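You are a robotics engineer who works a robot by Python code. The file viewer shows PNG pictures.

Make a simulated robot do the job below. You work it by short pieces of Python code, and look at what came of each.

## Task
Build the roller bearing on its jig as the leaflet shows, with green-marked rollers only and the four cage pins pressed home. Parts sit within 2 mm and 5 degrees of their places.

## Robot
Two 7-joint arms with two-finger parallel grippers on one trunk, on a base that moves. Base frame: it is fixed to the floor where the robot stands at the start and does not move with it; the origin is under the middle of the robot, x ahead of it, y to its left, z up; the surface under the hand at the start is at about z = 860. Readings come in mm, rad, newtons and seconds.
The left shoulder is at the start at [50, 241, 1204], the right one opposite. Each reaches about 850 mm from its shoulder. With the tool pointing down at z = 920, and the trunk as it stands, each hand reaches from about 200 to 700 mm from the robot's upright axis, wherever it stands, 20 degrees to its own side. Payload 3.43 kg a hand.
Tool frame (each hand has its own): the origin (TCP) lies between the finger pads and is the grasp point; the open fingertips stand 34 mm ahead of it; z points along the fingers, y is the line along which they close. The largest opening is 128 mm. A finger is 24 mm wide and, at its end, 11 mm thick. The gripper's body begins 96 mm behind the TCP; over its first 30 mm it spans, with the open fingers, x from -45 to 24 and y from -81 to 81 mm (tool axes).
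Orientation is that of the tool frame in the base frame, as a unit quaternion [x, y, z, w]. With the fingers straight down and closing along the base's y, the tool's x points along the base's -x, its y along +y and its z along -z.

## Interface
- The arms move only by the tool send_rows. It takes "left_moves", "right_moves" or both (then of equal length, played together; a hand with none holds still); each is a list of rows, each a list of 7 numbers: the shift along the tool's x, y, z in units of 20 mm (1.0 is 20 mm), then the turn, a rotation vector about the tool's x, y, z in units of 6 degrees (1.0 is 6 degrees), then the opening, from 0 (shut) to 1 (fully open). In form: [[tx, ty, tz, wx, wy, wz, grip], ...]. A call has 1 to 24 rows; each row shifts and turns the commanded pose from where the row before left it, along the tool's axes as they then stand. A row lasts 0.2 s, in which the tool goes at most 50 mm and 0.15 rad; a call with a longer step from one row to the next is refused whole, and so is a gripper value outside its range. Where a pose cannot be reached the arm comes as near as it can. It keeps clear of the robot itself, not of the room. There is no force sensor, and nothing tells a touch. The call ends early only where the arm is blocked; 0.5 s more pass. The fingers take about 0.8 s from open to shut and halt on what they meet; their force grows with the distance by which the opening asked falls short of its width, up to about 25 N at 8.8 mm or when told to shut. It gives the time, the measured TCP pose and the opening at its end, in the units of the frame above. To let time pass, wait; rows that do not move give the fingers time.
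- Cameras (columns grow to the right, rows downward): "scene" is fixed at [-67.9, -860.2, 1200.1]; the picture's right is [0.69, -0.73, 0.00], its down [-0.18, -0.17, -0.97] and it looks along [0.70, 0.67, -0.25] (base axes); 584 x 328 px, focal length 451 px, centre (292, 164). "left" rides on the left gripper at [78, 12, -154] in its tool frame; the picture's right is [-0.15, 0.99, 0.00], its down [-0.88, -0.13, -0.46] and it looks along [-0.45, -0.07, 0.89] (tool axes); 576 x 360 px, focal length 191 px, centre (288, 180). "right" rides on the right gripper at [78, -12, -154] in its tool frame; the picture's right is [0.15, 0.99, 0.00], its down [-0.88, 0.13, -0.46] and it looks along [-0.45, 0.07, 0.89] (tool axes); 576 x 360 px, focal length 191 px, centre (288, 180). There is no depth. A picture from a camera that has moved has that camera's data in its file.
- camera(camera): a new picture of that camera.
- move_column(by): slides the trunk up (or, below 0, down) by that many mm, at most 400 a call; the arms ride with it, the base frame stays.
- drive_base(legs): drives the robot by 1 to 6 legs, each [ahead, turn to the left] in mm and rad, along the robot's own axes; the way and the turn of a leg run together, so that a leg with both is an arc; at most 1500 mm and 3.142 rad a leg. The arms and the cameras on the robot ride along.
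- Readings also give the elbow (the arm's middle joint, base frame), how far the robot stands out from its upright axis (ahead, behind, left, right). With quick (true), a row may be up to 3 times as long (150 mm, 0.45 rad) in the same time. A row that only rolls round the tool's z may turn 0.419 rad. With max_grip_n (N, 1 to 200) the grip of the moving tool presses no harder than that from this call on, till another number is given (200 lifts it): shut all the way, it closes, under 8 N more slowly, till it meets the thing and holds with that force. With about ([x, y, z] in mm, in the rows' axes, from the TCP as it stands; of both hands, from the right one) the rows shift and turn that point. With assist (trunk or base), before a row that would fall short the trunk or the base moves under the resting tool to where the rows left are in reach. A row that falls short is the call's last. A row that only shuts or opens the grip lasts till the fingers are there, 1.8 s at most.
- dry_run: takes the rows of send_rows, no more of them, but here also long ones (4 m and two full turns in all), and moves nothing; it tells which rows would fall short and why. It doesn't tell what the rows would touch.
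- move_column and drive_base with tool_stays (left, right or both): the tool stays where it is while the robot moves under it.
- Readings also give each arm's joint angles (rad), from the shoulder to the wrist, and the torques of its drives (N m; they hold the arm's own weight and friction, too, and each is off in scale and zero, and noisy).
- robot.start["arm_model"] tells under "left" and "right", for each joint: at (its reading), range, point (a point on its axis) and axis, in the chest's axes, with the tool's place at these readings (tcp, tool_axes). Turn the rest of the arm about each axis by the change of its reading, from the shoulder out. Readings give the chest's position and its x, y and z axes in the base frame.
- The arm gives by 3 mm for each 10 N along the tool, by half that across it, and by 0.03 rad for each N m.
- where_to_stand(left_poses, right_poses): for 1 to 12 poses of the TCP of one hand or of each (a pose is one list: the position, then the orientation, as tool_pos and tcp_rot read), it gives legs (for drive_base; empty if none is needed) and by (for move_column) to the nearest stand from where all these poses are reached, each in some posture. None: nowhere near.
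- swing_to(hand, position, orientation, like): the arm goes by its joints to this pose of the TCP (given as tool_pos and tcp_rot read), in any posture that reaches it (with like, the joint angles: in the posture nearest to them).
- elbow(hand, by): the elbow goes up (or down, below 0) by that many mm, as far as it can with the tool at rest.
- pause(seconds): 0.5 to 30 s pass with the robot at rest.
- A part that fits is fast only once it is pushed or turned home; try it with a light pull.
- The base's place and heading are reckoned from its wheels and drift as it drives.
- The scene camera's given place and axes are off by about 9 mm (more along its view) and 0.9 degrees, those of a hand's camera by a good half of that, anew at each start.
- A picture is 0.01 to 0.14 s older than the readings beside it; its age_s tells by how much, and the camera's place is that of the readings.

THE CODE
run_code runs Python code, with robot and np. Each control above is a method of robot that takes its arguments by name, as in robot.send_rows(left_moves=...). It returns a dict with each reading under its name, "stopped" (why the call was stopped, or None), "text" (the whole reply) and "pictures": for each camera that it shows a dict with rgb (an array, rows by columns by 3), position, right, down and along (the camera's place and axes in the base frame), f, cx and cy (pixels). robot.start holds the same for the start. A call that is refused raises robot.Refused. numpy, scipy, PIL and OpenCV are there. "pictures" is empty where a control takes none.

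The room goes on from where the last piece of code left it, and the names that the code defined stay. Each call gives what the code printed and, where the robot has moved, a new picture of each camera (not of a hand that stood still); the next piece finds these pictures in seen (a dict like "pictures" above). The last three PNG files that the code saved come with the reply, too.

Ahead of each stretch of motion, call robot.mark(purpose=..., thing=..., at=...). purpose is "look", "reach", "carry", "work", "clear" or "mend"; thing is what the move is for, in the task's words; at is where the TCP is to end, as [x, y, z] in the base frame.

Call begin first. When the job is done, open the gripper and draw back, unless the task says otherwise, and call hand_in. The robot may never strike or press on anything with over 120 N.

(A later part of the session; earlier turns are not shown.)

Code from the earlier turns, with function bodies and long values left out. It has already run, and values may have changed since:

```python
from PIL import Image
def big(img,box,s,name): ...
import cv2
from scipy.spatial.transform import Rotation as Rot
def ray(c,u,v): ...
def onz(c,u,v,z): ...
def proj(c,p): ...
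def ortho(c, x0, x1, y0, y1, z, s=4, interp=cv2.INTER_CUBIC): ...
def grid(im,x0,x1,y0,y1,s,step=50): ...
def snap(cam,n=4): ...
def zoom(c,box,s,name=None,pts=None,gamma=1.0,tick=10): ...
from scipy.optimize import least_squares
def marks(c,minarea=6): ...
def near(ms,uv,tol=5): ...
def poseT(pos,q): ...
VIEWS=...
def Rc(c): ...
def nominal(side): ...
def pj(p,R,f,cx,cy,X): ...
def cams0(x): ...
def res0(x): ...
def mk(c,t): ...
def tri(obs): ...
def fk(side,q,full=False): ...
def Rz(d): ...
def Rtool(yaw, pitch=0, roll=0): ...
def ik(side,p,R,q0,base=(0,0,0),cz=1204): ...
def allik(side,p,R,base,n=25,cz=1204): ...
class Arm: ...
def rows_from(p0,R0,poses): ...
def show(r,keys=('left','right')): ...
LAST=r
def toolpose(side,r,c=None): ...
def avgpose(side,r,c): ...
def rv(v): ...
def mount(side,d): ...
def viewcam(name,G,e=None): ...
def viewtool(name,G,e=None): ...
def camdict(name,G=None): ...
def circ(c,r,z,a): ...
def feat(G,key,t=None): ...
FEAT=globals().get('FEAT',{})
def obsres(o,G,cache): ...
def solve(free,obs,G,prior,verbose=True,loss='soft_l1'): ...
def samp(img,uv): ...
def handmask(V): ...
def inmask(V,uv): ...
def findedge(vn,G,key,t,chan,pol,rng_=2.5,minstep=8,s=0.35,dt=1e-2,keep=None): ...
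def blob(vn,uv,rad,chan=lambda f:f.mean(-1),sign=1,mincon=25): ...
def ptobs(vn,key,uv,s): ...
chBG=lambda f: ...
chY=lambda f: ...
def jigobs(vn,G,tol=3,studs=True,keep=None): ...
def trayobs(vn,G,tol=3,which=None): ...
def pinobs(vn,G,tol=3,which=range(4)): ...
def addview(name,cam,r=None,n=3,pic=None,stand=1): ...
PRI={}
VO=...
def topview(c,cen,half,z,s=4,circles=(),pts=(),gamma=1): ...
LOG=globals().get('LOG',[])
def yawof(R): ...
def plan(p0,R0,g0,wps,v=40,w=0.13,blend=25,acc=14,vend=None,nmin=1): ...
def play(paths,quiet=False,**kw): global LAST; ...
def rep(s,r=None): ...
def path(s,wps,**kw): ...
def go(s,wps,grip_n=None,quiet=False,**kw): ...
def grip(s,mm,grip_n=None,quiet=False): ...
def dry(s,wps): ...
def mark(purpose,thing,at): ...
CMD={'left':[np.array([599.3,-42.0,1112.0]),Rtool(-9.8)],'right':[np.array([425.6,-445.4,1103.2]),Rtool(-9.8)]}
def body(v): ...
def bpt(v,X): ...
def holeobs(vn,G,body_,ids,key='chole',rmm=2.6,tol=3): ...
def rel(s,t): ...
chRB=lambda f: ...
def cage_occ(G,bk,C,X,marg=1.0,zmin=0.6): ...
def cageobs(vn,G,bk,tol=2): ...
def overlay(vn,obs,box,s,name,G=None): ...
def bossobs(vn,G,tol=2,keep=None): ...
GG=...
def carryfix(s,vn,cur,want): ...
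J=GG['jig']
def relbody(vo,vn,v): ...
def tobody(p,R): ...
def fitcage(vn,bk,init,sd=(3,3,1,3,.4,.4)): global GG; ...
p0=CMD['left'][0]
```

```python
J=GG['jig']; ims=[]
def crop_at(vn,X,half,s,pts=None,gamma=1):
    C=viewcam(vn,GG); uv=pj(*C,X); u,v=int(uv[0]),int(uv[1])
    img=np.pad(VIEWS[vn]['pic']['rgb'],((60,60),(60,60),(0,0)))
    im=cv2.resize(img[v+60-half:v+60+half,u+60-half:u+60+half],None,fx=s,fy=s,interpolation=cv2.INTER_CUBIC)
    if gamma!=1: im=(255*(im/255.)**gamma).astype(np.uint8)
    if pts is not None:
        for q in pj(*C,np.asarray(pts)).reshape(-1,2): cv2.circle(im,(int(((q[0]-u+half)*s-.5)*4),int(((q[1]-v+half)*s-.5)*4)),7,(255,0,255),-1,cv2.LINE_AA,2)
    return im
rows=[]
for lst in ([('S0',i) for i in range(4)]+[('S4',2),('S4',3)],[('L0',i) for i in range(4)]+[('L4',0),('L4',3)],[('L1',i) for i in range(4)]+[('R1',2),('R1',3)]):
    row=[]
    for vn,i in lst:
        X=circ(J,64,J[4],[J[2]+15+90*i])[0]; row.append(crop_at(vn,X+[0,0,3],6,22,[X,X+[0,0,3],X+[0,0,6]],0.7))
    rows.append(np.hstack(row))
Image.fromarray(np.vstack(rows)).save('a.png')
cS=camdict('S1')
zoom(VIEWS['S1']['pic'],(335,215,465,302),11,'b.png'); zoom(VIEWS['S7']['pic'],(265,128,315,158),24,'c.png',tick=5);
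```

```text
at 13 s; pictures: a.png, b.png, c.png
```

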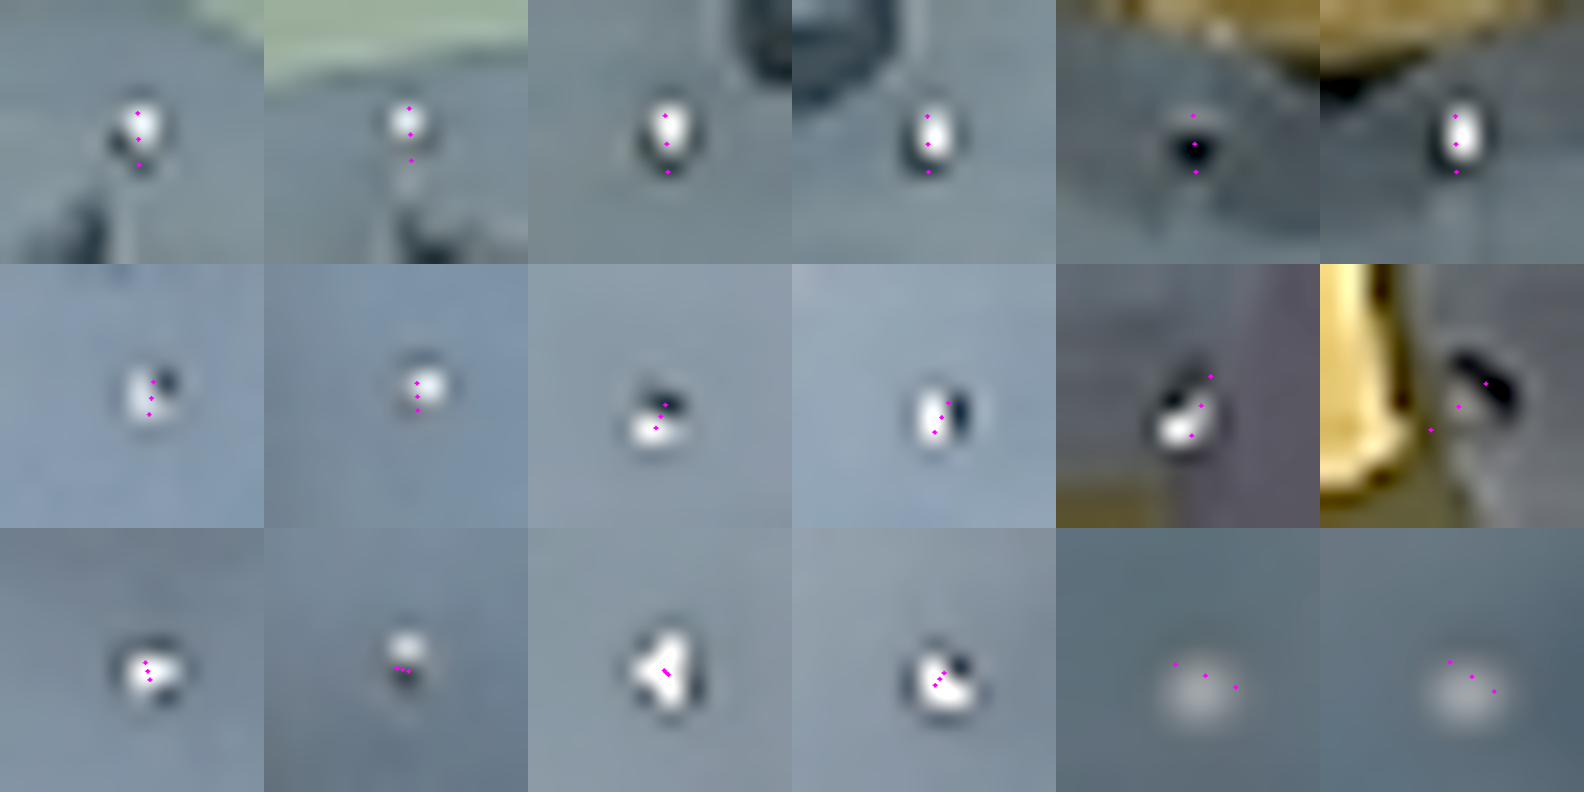

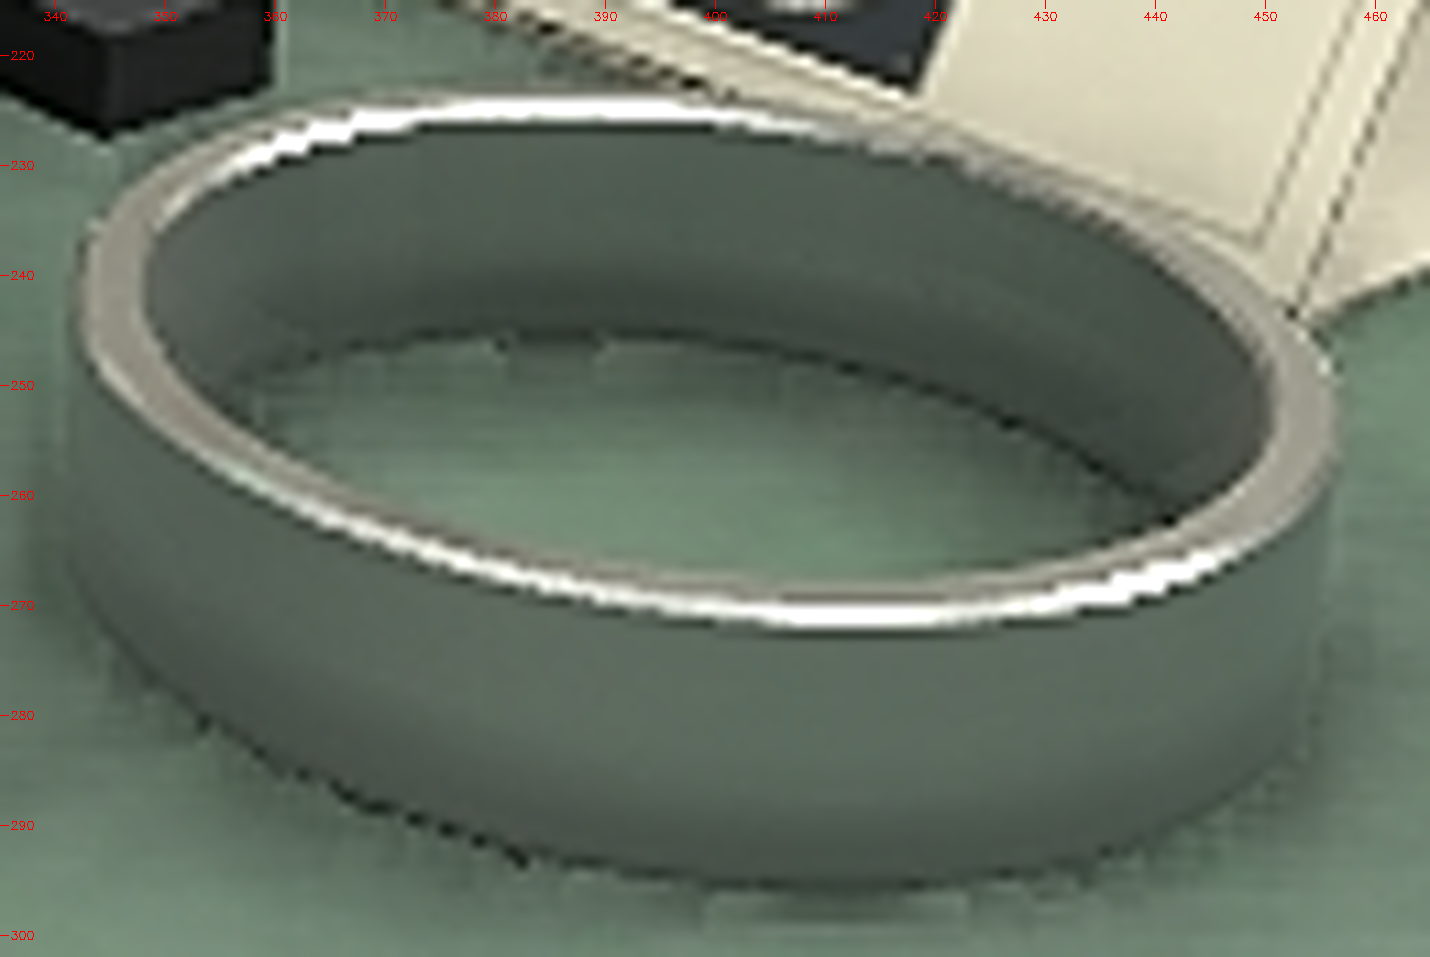

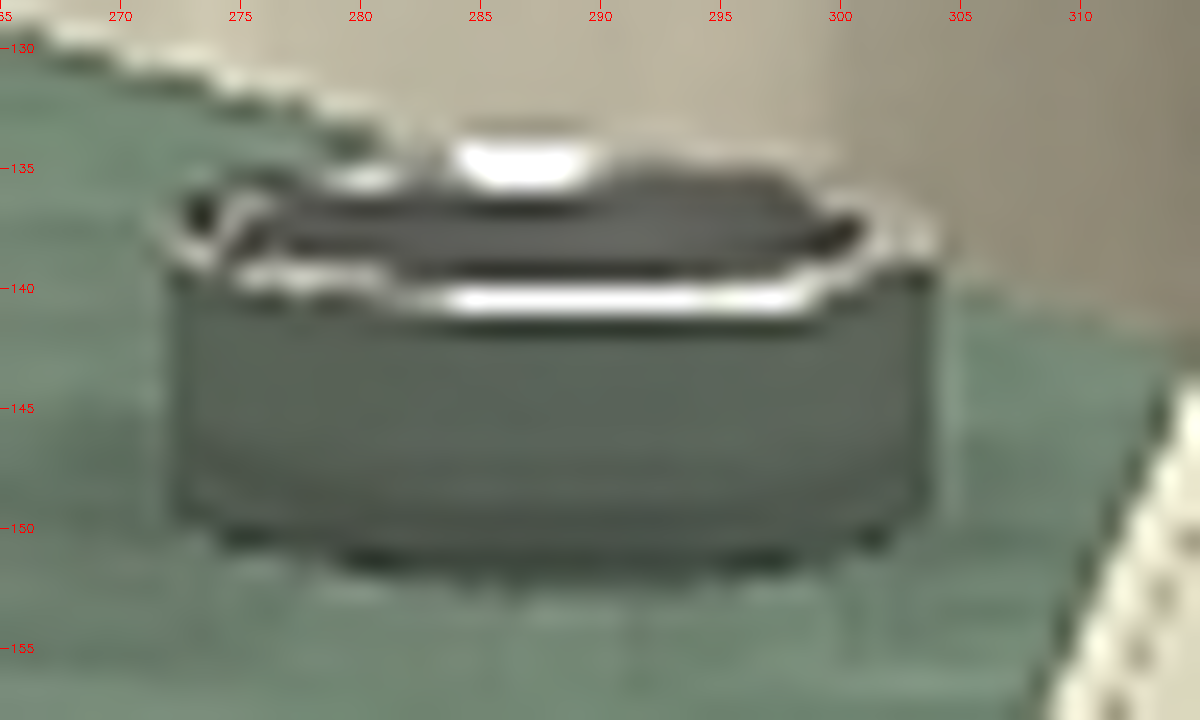

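```python
FEAT['ring']=lambda G,key,t: bpt(G[key[1]],circ((0,0),G[key[2]][key[3]],G[key[2]][2]*key[4],t))
GG['outer0']=np.array([500,-525,861.3,0,0,0.]);GG['outerdim']=np.array([76,86,38.])
cS=camdict('S1')
def manualfit():
    global GG
    # top outer / top inner / bottom circles picked in the scene picture
    pts={(1,1):[(342.3,241),(350,253.3),(380,268.2),(411,272),(440,269.7),(456.3,252),(385,223.3),(360,226)],(0,1):[(348,240),(360,255.5),(380,264),(411,267.6),(435,265),(450.5,252),(385,226.3),(420,230)],(1,0):[(380,292.7),(411,296),(435,292.7),(355,282)],(0,0):[(370,246),(410,248.2),(435,257.5)]}
    def f(x):
        r=[]
        for (io,top),ps in pts.items():
            for u,v in ps:
                q=onz(cS,u,v,861.3+x[4]*top); r.append(np.hypot(q[0]-x[0],q[1]-x[1])-x[2+io])
        return r
    s=least_squares(f,[500,-525,76,86,38]); print(s.x,s.fun); return s.x
xo=manualfit()
ims=[topview(camdict(v),xo,110,861.3+xo[4],2.4,circles=[(xo[0],xo[1],xo[2]),(xo[0],xo[1],xo[3])]) for v in('L1','R0','R1')]
Image.fromarray(np.hstack(ims)).save('a.png')
ims=[topview(camdict(v),(580,400),100,879,2.6) for v in('L0','L2','L3')]
Image.fromarray(np.hstack(ims)).save('b.png')
zoom(VIEWS['L3']['pic'],(440,0,576,165),7,'c.png')
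```

```text
[ 522.86 -538.88   74.4    85.11   35.67] [-0.97 -2.2   0.97 -0.19  1.64 -1.63 -0.47  0.55  1.25 -0.63  0.04 -1.86 -0.69  0.9  -2.74  1.27  2.24  0.1  -0.98  0.97  1.88 -0.4   0.98]
at 13 s; pictures: a.png, b.png, c.png
```

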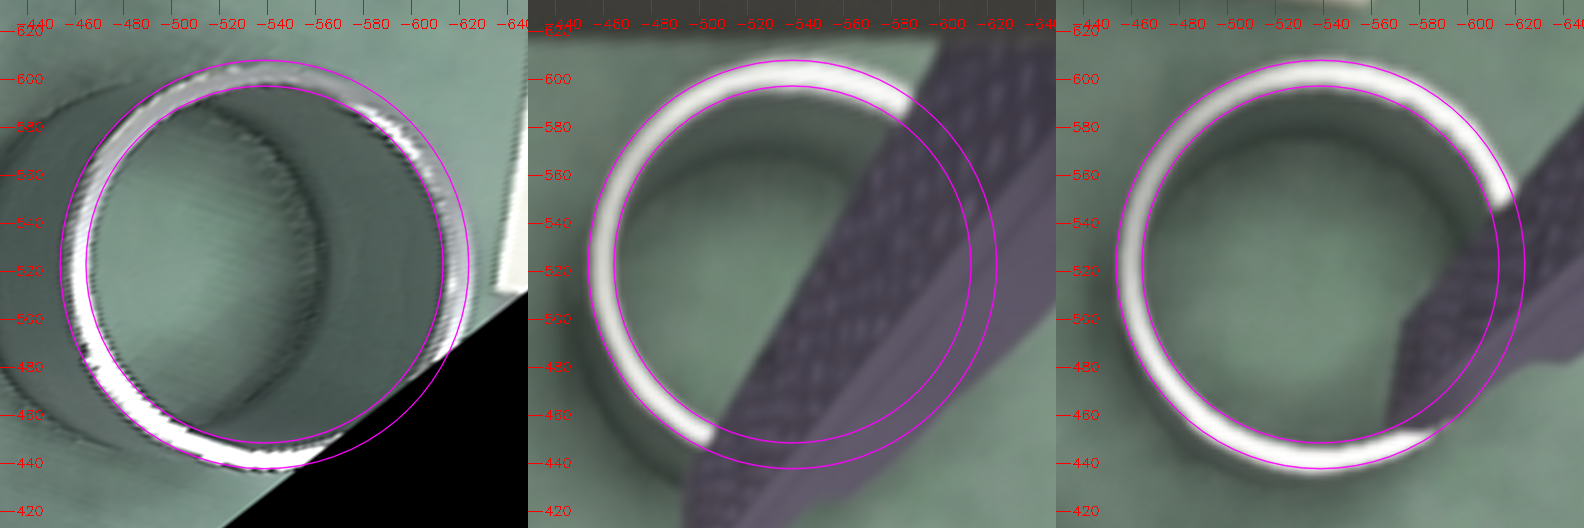

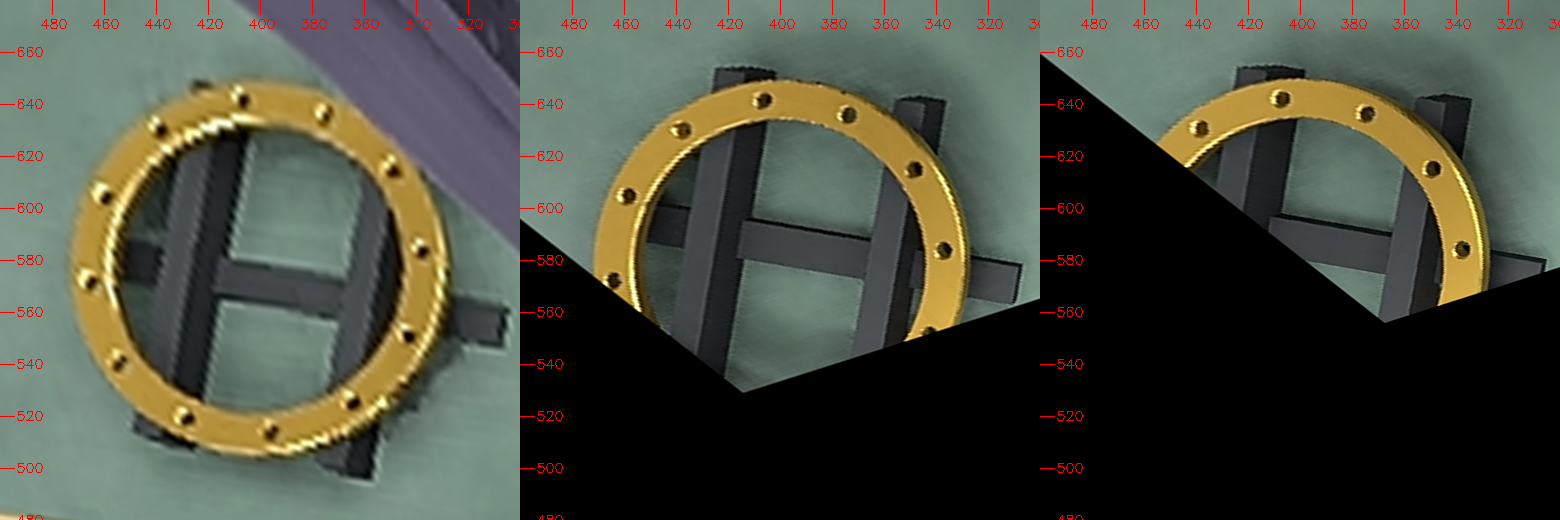

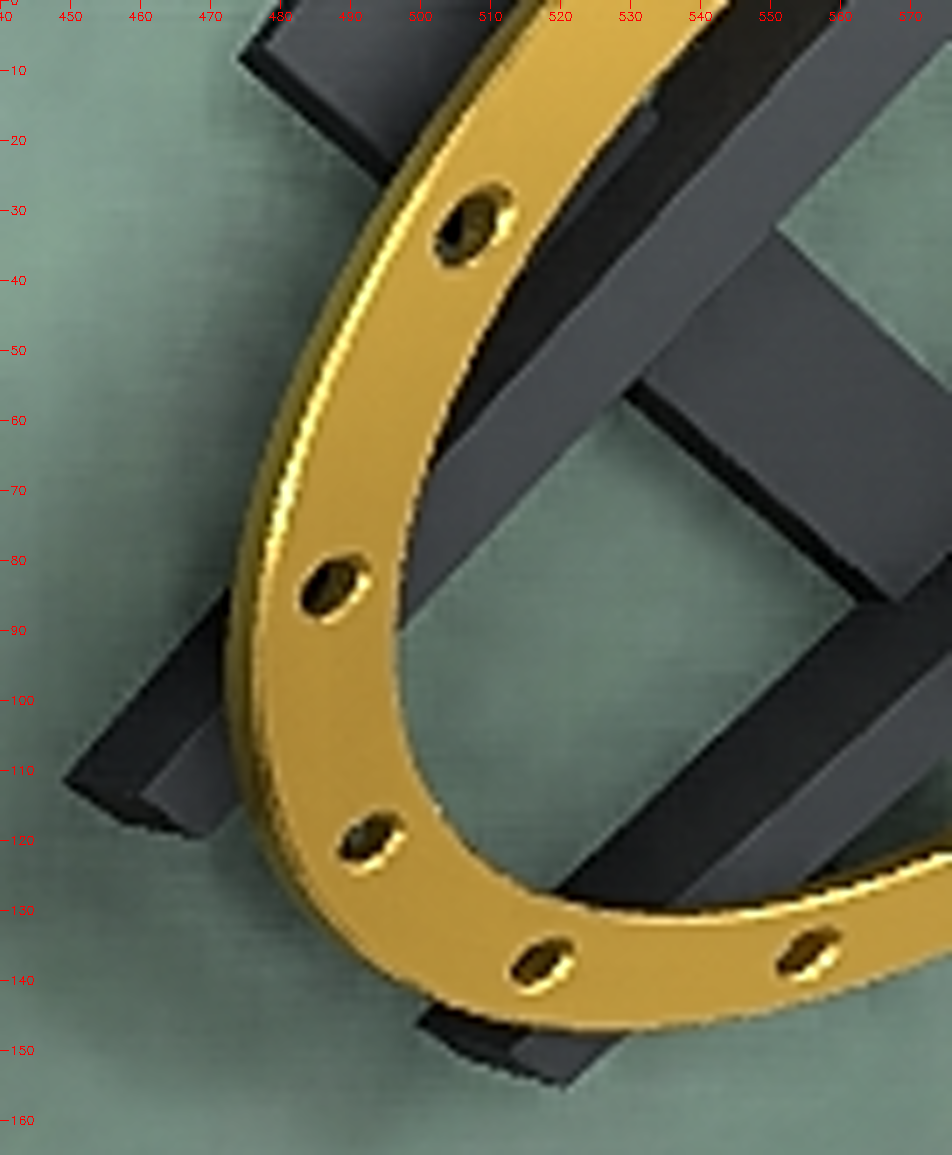

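```python
def jacob(s,q):
    p0,R0=fk(s,q); Jm=np.zeros((6,7))
    for i in range(7):
        d=np.array(q,float); d[i]+=1e-5; p,R=fk(s,d); Jm[:3,i]=(p-p0)/1e-5/1000; Jm[3:,i]=Rot.from_matrix(R@R0.T).as_rotvec()/1e-5
    return Jm
def force(s,r,r0,full=False):
    Jm=jacob(s,r[s+'_joint angles']); dt=np.array(r[s+'_joint torques'])-np.array(r0[s+'_joint torques'])
    w=1/np.array([.8,.6,.5,.5,.15,.15,.08]); A=Jm.T*w[:,None]
    A=np.vstack([A,np.c_[np.zeros((3,3)),np.eye(3)/0.5]]); F=-np.linalg.lstsq(A,np.r_[dt*w,0,0,0],rcond=None)[0]
    C=np.array(r['chest axes']).T; return np.r_[C@F[:3],C@F[3:]]
for s,p,R,r_ in LOG: print(r_['clock'],p,np.array(r_[s+'_tool_pos'])-p,r_['chest position'],r_['chest axes'][2],r_[s+'_joint torques'])
for v in('L4','L6','L7'): print(v,force('left',VIEWS[v]['read'],VIEWS['L5']['read']))
```

```text
4.8 [737.45 220.42 956.  ] [ 0.15 -0.02 -0.7 ] [158.7, -13.2, 1203.8] [0.0001, -0.0001, 1.0] [15.18, -0.7, 5.23, -0.42, -0.03, 0.05, -0.03]
6.4 [735.67 221.12 906.8 ] [-1.27  3.08 -0.2 ] [158.8, -13.9, 1202.7] [0.0, 0.0, 1.0] [14.28, -0.51, 5.16, -1.04, 0.01, 0.0, -0.02]
7.0 [735.67 221.12 906.8 ] [-0.47  0.48 -1.1 ] [159.0, -14.2, 1202.7] [0.0001, -0.0003, 1.0] [14.31, 0.4, 3.81, -1.76, -0.21, -0.78, 0.11]
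10.4 [559.27  35.94 939.8 ] [-1.57  0.96 -1.2 ] [159.3, -13.7, 1203.0] [0.0005, 0.0002, 1.0] [15.69, 0.28, 7.44, -0.71, 0.06, 0.4, 0.0]
11.4 [558.17  35.57 926.9 ] [-2.17  1.03 -0.4 ] [159.3, -13.9, 1203.0] [0.0005, 0.0, 1.0] [15.49, 0.89, 7.14, -0.42, 0.01, 0.49, -0.04]
12.5 [558.37  36.67 917.1 ] [0.63 0.53 3.2 ] [158.1, -12.5, 1207.4] [-0.0002, -0.0001, 1.0] [12.05, 0.69, 4.9, -0.86, -0.19, 0.52, -0.01]
13.3 [557.07  38.27 917.4 ] [-0.47 -1.47  3.4 ] [158.4, -12.9, 1207.3] [0.0001, -0.0005, 1.0] [11.33, 0.97, 3.49, 0.77, 0.42, -0.37, 0.01]
L4 [-0.15  1.09 -0.86 -0.32 -0.06 -0.04]
L6 [-1.46  0.69  9.61 -0.1  -0.1  -0.03]
L7 [ 2.49 -3.19  9.28 -0.06  0.15 -0.05]
at 13 s; pictures: none, as the robot has not moved
```

```python
p0=CMD['left'][0]
mark('work','cage',[558,37,917.5])
go('left',[(p0+[0.5,-0.7,-4.0],None,None)],v=1.5,acc=1.5)
print(force('left',LAST,VIEWS['L5']['read']))
addview('L8','left');addview('S8','scene')
fitcage('L8','cage8',relbody('L7','L8',GG['cage7']));print(J)
print([np.round(o['uv'][0],2).tolist() for o in VO['L8'] if o['key'][0]=='chole'])
zoom(VIEWS['S8']['pic'],(150,140,290,210),10,'b.png');
```

```text
left t 14.0 pos [556.6  36.7 920.7] off [-0.97 -0.87  7.3 ] rot off [-0.28 -0.34 -0.05] open 15.1 q [ 1.82  0.57 -2.03  2.02  1.62 -1.18  1.66] chest z 1207.4
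[ 0.17 -1.58 15.76 -0.35  0.35 -0.14]
rms px {'L8:jedge': (0.09, 52), 'L8:bolt': (0.24, 6), 'L8:cring': (0.32, 76), 'L8:chole': (0.35, 6), 'L8:rol': (0.04, 2), 'L8:pin': (0.09, 4)}
cage8 [565.07 -27.39 876.04   5.26   0.22  -0.04] [0.1  0.15 0.25 0.14 0.16 0.14] e [ 0.36 -0.22 -0.09] [-0.04 -0.    0.01]
[565.02 -27.44  -9.75  99.79 873.33]
[[288.08, 177.27], [198.74, 115.24], [158.64, 192.55]]
at 14 s; pictures: scene, b.png
```

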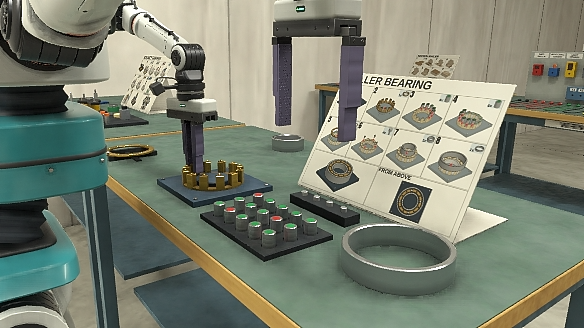

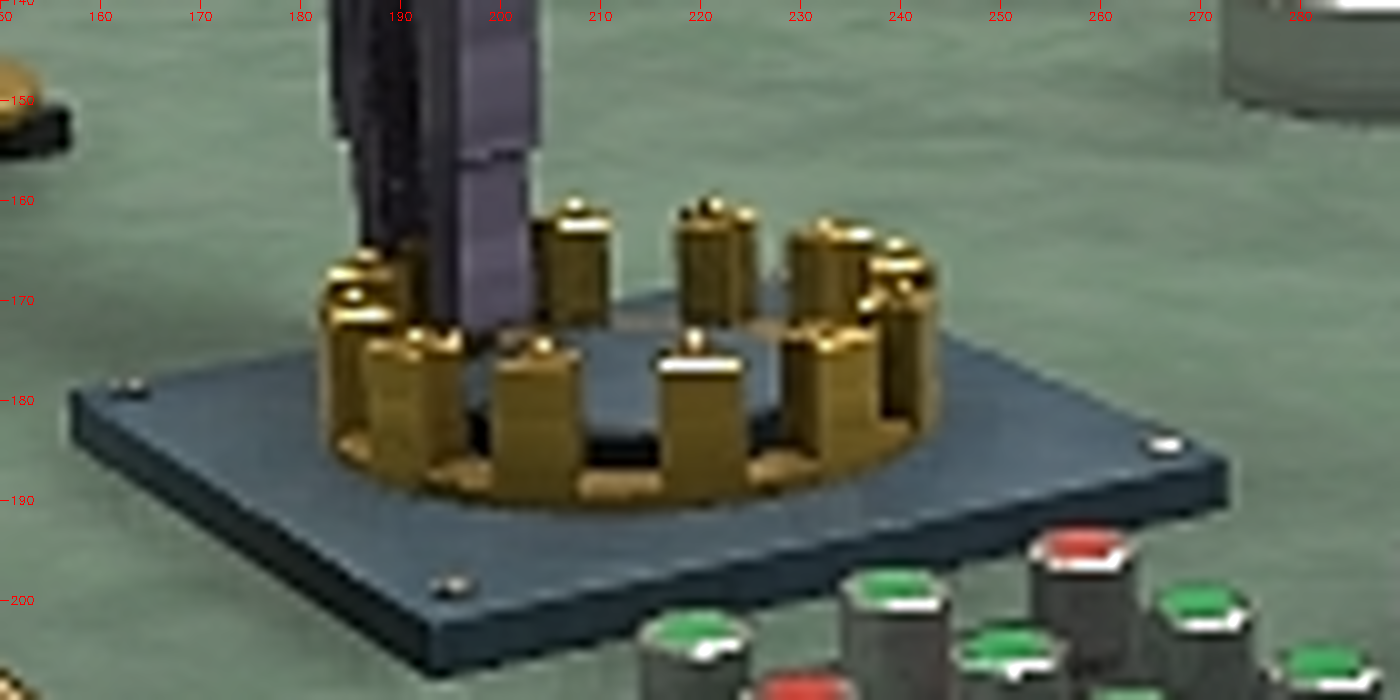

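```python
BL=np.array([719.5,-152,862.]);
cS=camdict('S0');cL1=camdict('L1');cL0=camdict('L0')
BL,e=tri([(cS,(297.8,184.5)),(cL0,(230,238)),(cL1,(258.3,189))]);print(BL,e)
BR=onz(cS,452.5,243.3,BL[2]); ex=(BR-BL)/np.linalg.norm(BR-BL);print(BR,np.linalg.norm(BR-BL))
d=ray(cS,346.3,71.8); TL=cS['position']+d*((BL-cS['position'])@ex)/(d@ex); ey=(TL-BL)/np.linalg.norm(TL-BL);print(TL,np.linalg.norm(TL-BL),ey)
def leaf(c,a0,a1,b0,b1,s):
    A,B=np.meshgrid(np.arange(a0,a1,1/s),np.arange(b1,b0,-1/s)); uv=proj(c,BL+A[...,None]*ex+B[...,None]*ey).astype(np.float32)-.5
    return cv2.remap(c['rgb'],uv[...,0],uv[...,1],cv2.INTER_LANCZOS4)
Image.fromarray(np.hstack([leaf(c,255,365,-5,95,5) for c in(cS,cL0,cL1)])).save('a.png')
Image.fromarray(np.hstack([leaf(c,30,190,-5,95,4) for c in(cS,camdict('L4'))])).save('b.png')
J=GG['jig'];t=np.arange(150,330,12.)
a=zoom(VIEWS['S8']['pic'],(175,160,250,200),20,pts=np.vstack([pj(*viewcam('S8',GG),circ(J,71.7,z,t)) for z in(873.3,876)]))
cg=GG['cage0']
b=zoom(VIEWS['S1']['pic'],(190,135,265,175),20,pts=np.vstack([pj(*viewcam('S8',GG),circ(cg,71.7,z,t)) for z in(861.5,)]))
Image.fromarray(np.vstack([a,b])).save('c.png')
```

```text
[ 719.14 -153.61  862.62] [array([0.1, 0. ]), array([-0.4,  0.1]), array([ 0.5, -0.2])]
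[ 661.59 -565.73  862.62] 416.1138311288648
[ 866.22 -174.15 1124.91] 301.42241434749525 [ 0.49 -0.07  0.87]
at 14 s; pictures: a.png, b.png, c.png
```

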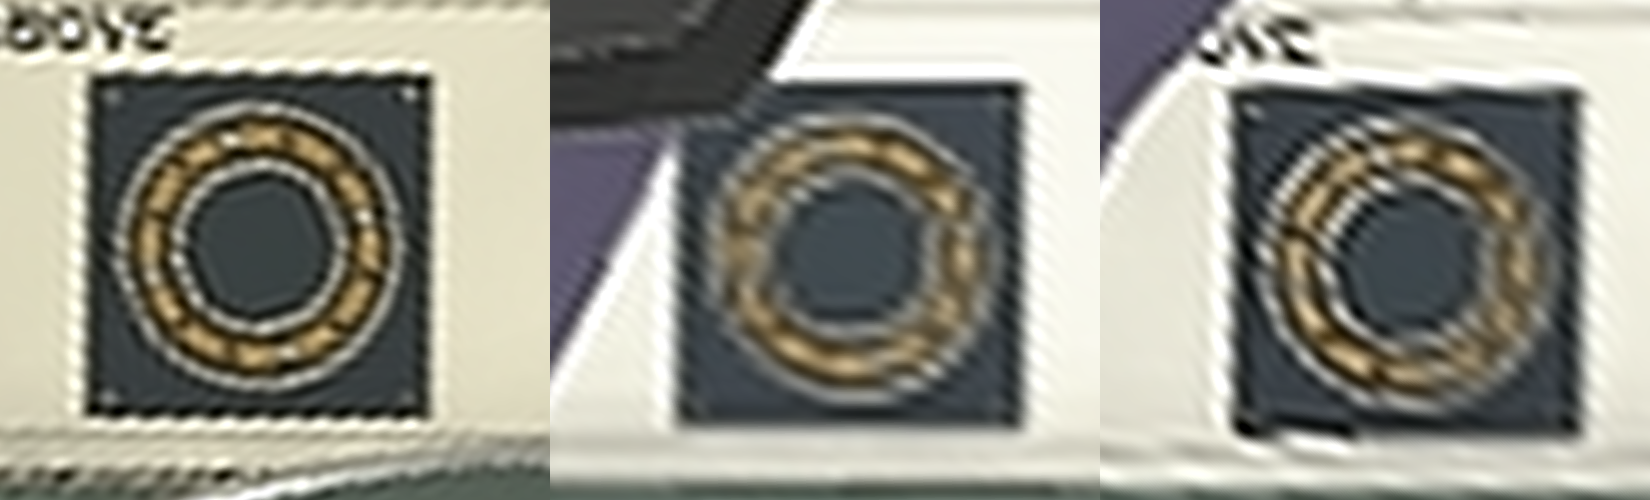

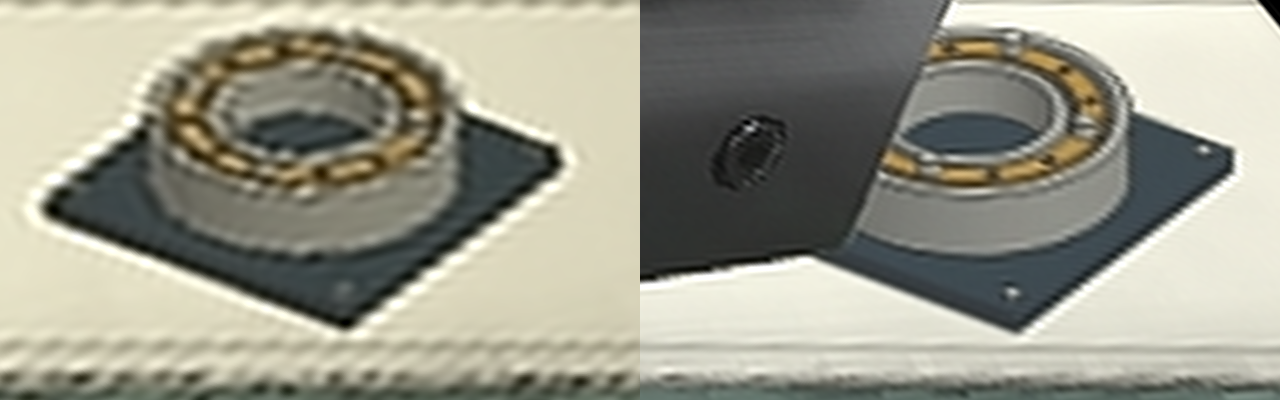

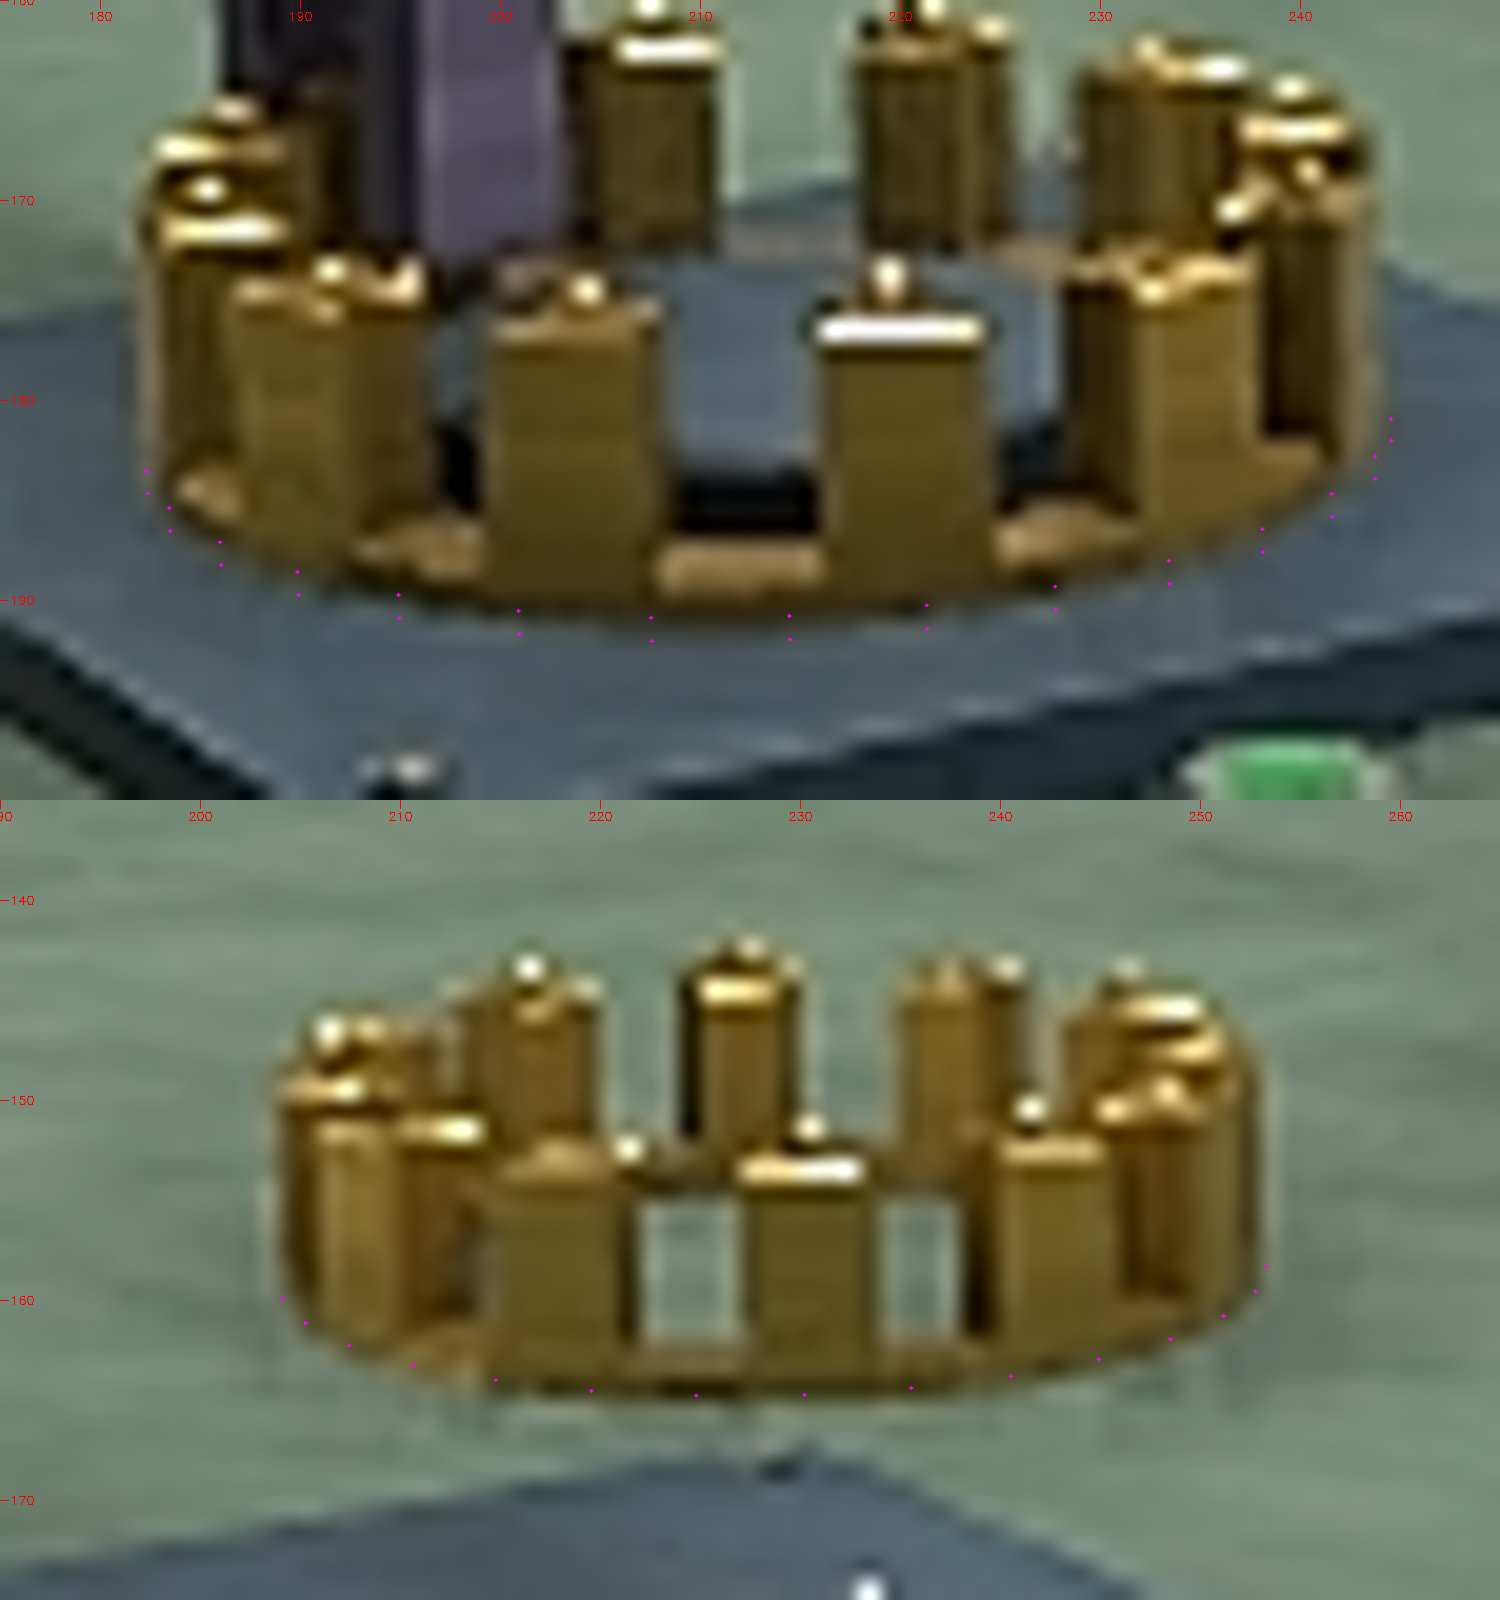

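```python
GG['outer0']=np.array([522.9,-538,861.3,0,0,0.]);GG['outerdim']=np.array([75.5,84.5,35.7])
PRI['outer0']=(GG['outer0'].copy(),np.array([10,10,.001,.001,.001,.001]));PRI['outerdim']=(GG['outerdim'].copy(),np.array([5,5,10.]))
for tol in(3,2,1.5):
    ob=[]
    for v in('R0','R1','L0','L1'):
        t=np.arange(0,360,5.)
        ob+=findedge(v,GG,('ring','outer0','outerdim',1,1),t,chY,-1,tol,25)+findedge(v,GG,('ring','outer0','outerdim',0,1),t,chY,1,tol,25)
    GG,SD=solve(['outer0','outerdim'],ob,GG,PRI,verbose=tol<2)
print(GG['outer0'],GG['outerdim'],SD['outerdim'])
o=GG['outer0'];t=np.arange(0,360,8.);C=viewcam('S1',GG)
zoom(VIEWS['S1']['pic'],(335,215,465,302),11,'b.png',pts=np.vstack([pj(*C,circ(o,r,z,t)) for r,z in((GG['outerdim'][0],861.3+GG['outerdim'][2]),(GG['outerdim'][1],861.3+GG['outerdim'][2]),(85,861.3))]))
# cover
cv_=np.array([578.,401.3]);c3=camdict('L3')
print([np.round(onz(c3,u,v,879),1).tolist() for u,v in((508,32),(488,84),(493,120),(517.5,137.5),(555.5,136))])
t=np.arange(240,350,6.)
zoom(VIEWS['L3']['pic'],(460,40,540,150),10,'c.png',pts=np.vstack([proj(c3,circ(cv_,71.7,z,t)) for z in(879,877,875,873)]))
for r_,v in((41,183.3),(42,183.3)):
    d=ray(camdict('S0'),213.5,v);p=camdict('S0')['position'];k=(np.linalg.norm(J[:2]-p[:2])-r_)/np.linalg.norm(d[:2]);print('boss top',p+k*d)
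```

```text
rms px {'R0:ring': (0.32, 74), 'R1:ring': (0.3, 111), 'L0:ring': (0.61, 99), 'L1:ring': (0.46, 108)}
[ 521.61 -539.62  861.3     0.      0.      0.  ] [75.52 84.47 36.51] [0.07 0.08 0.1 ]
[[583.7, 338.0, 879.0], [615.1, 349.7, 879.0], [636.2, 374.8, 879.0], [641.8, 407.4, 879.0], [630.4, 438.4, 879.0]]
boss top [539.93 -59.88 883.78]
boss top [539.34 -60.68 884.08]
at 14 s; pictures: b.png, c.png
```

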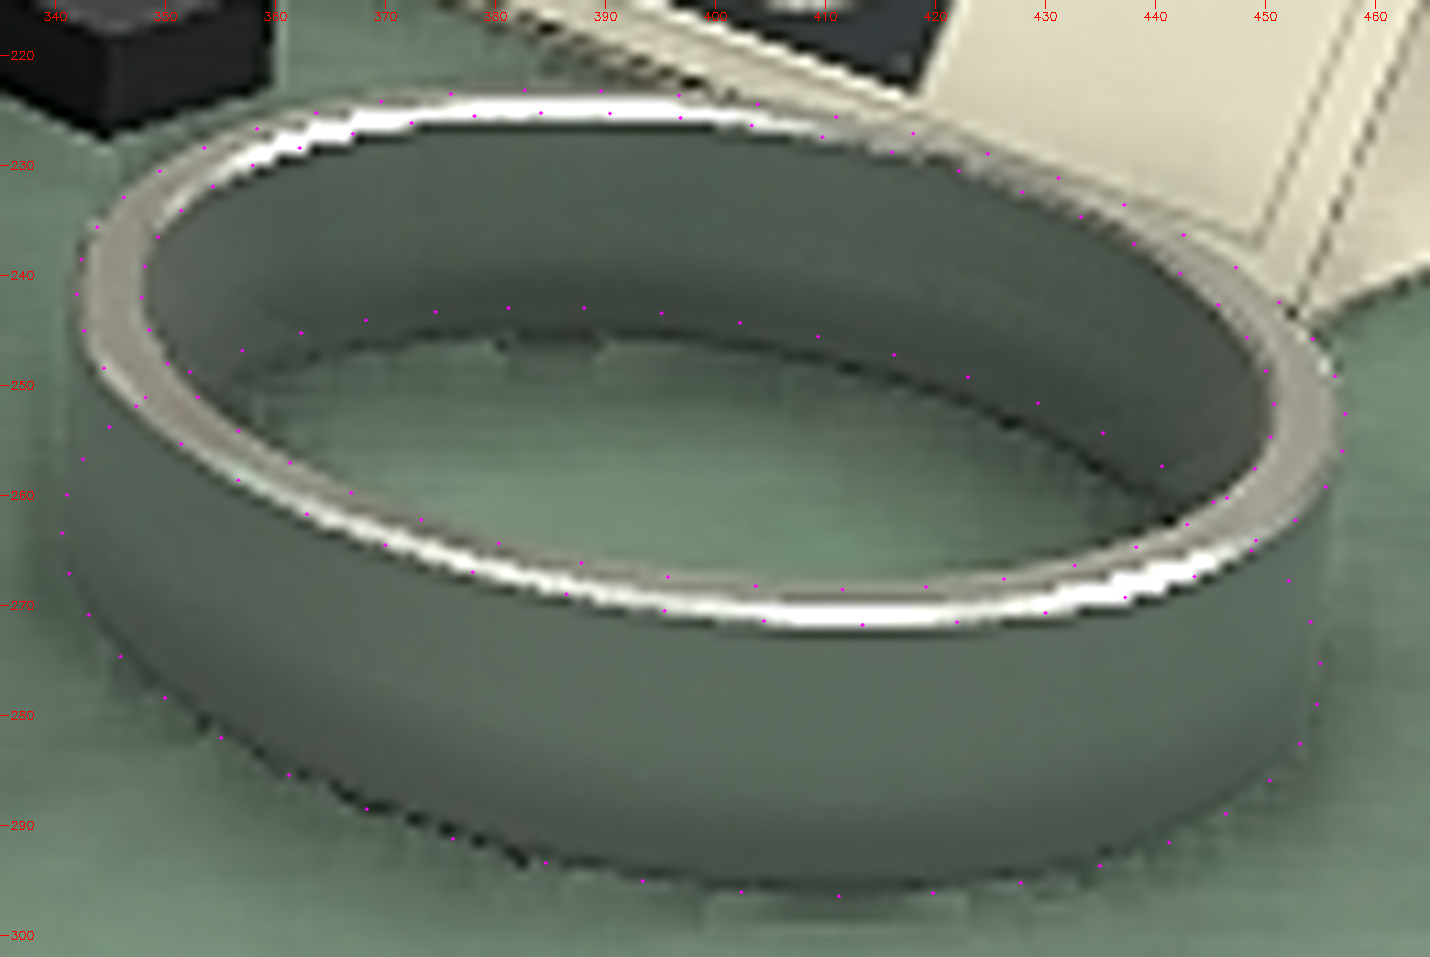

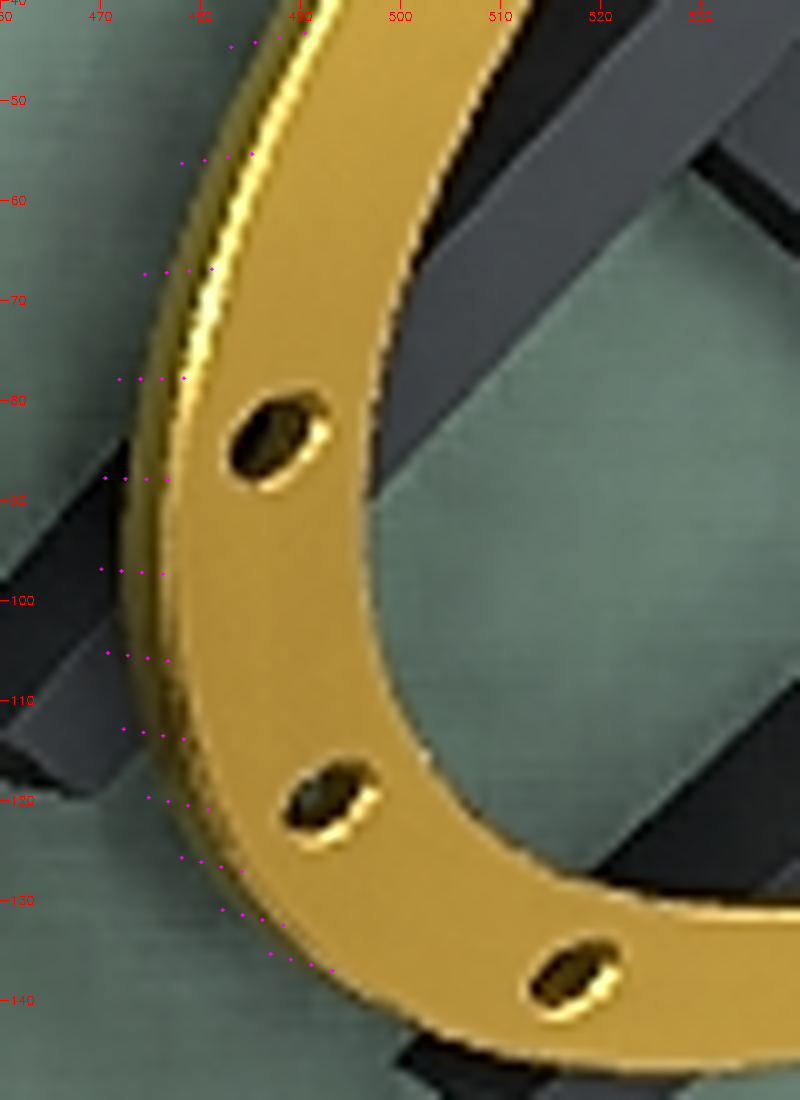

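```python
p0=CMD['left'][0]
mark('clear','cage',[558,37,921])
go('left',[(p0+[0.5,-0.5,7.5],None,None)],v=4,acc=4)
print(force('left',LAST,VIEWS['L5']['read']))
grip('left',21)
print(force('left',LAST,VIEWS['L5']['read']))
addview('L9','left');addview('S9','scene')
i0=GG['cage8'].copy(); i0[2]-=1.3
fitcage('L9','cage9',i0,sd=(3,3,3,3,2,2));print(J)
zoom(VIEWS['S9']['pic'],(150,140,290,210),10,'b.png');zoom(VIEWS['L9']['pic'],(110,40,350,250),5,'a.png');
```

```text
left t 14.6 pos [556.6  36.7 920.7] off [-1.47 -0.37 -0.2 ] rot off [-0.28 -0.34 -0.05] open 15.1 q [ 1.82  0.57 -2.03  2.03  1.62 -1.18  1.67] chest z 1207.1
[ 1.69 -3.94  0.33 -0.12 -0.23 -0.04]
left t 15.6 pos [557.   37.1 920.8] off [-1.07  0.03 -0.1 ] rot off [0.17 0.02 0.18] open 21.2 q [ 1.82  0.56 -2.02  2.02  1.63 -1.19  1.66] chest z 1206.8
[ 0.55  0.64  7.65 -0.59  0.06 -0.05]
rms px {'L9:jedge': (0.12, 52), 'L9:bolt': (0.3, 6), 'L9:cring': (0.33, 73), 'L9:chole': (0.17, 6), 'L9:rol': (0.04, 2), 'L9:pin': (0.09, 4)}
cage9 [565.01 -27.23 876.     5.51  -0.03  -0.08] [0.1  0.15 0.27 0.13 0.17 0.15] e [0.58 0.01 0.51] [-0.05  0.   -0.06]
[565.02 -27.44  -9.75  99.79 873.33]
at 16 s; pictures: scene, left, b.png, a.png
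```

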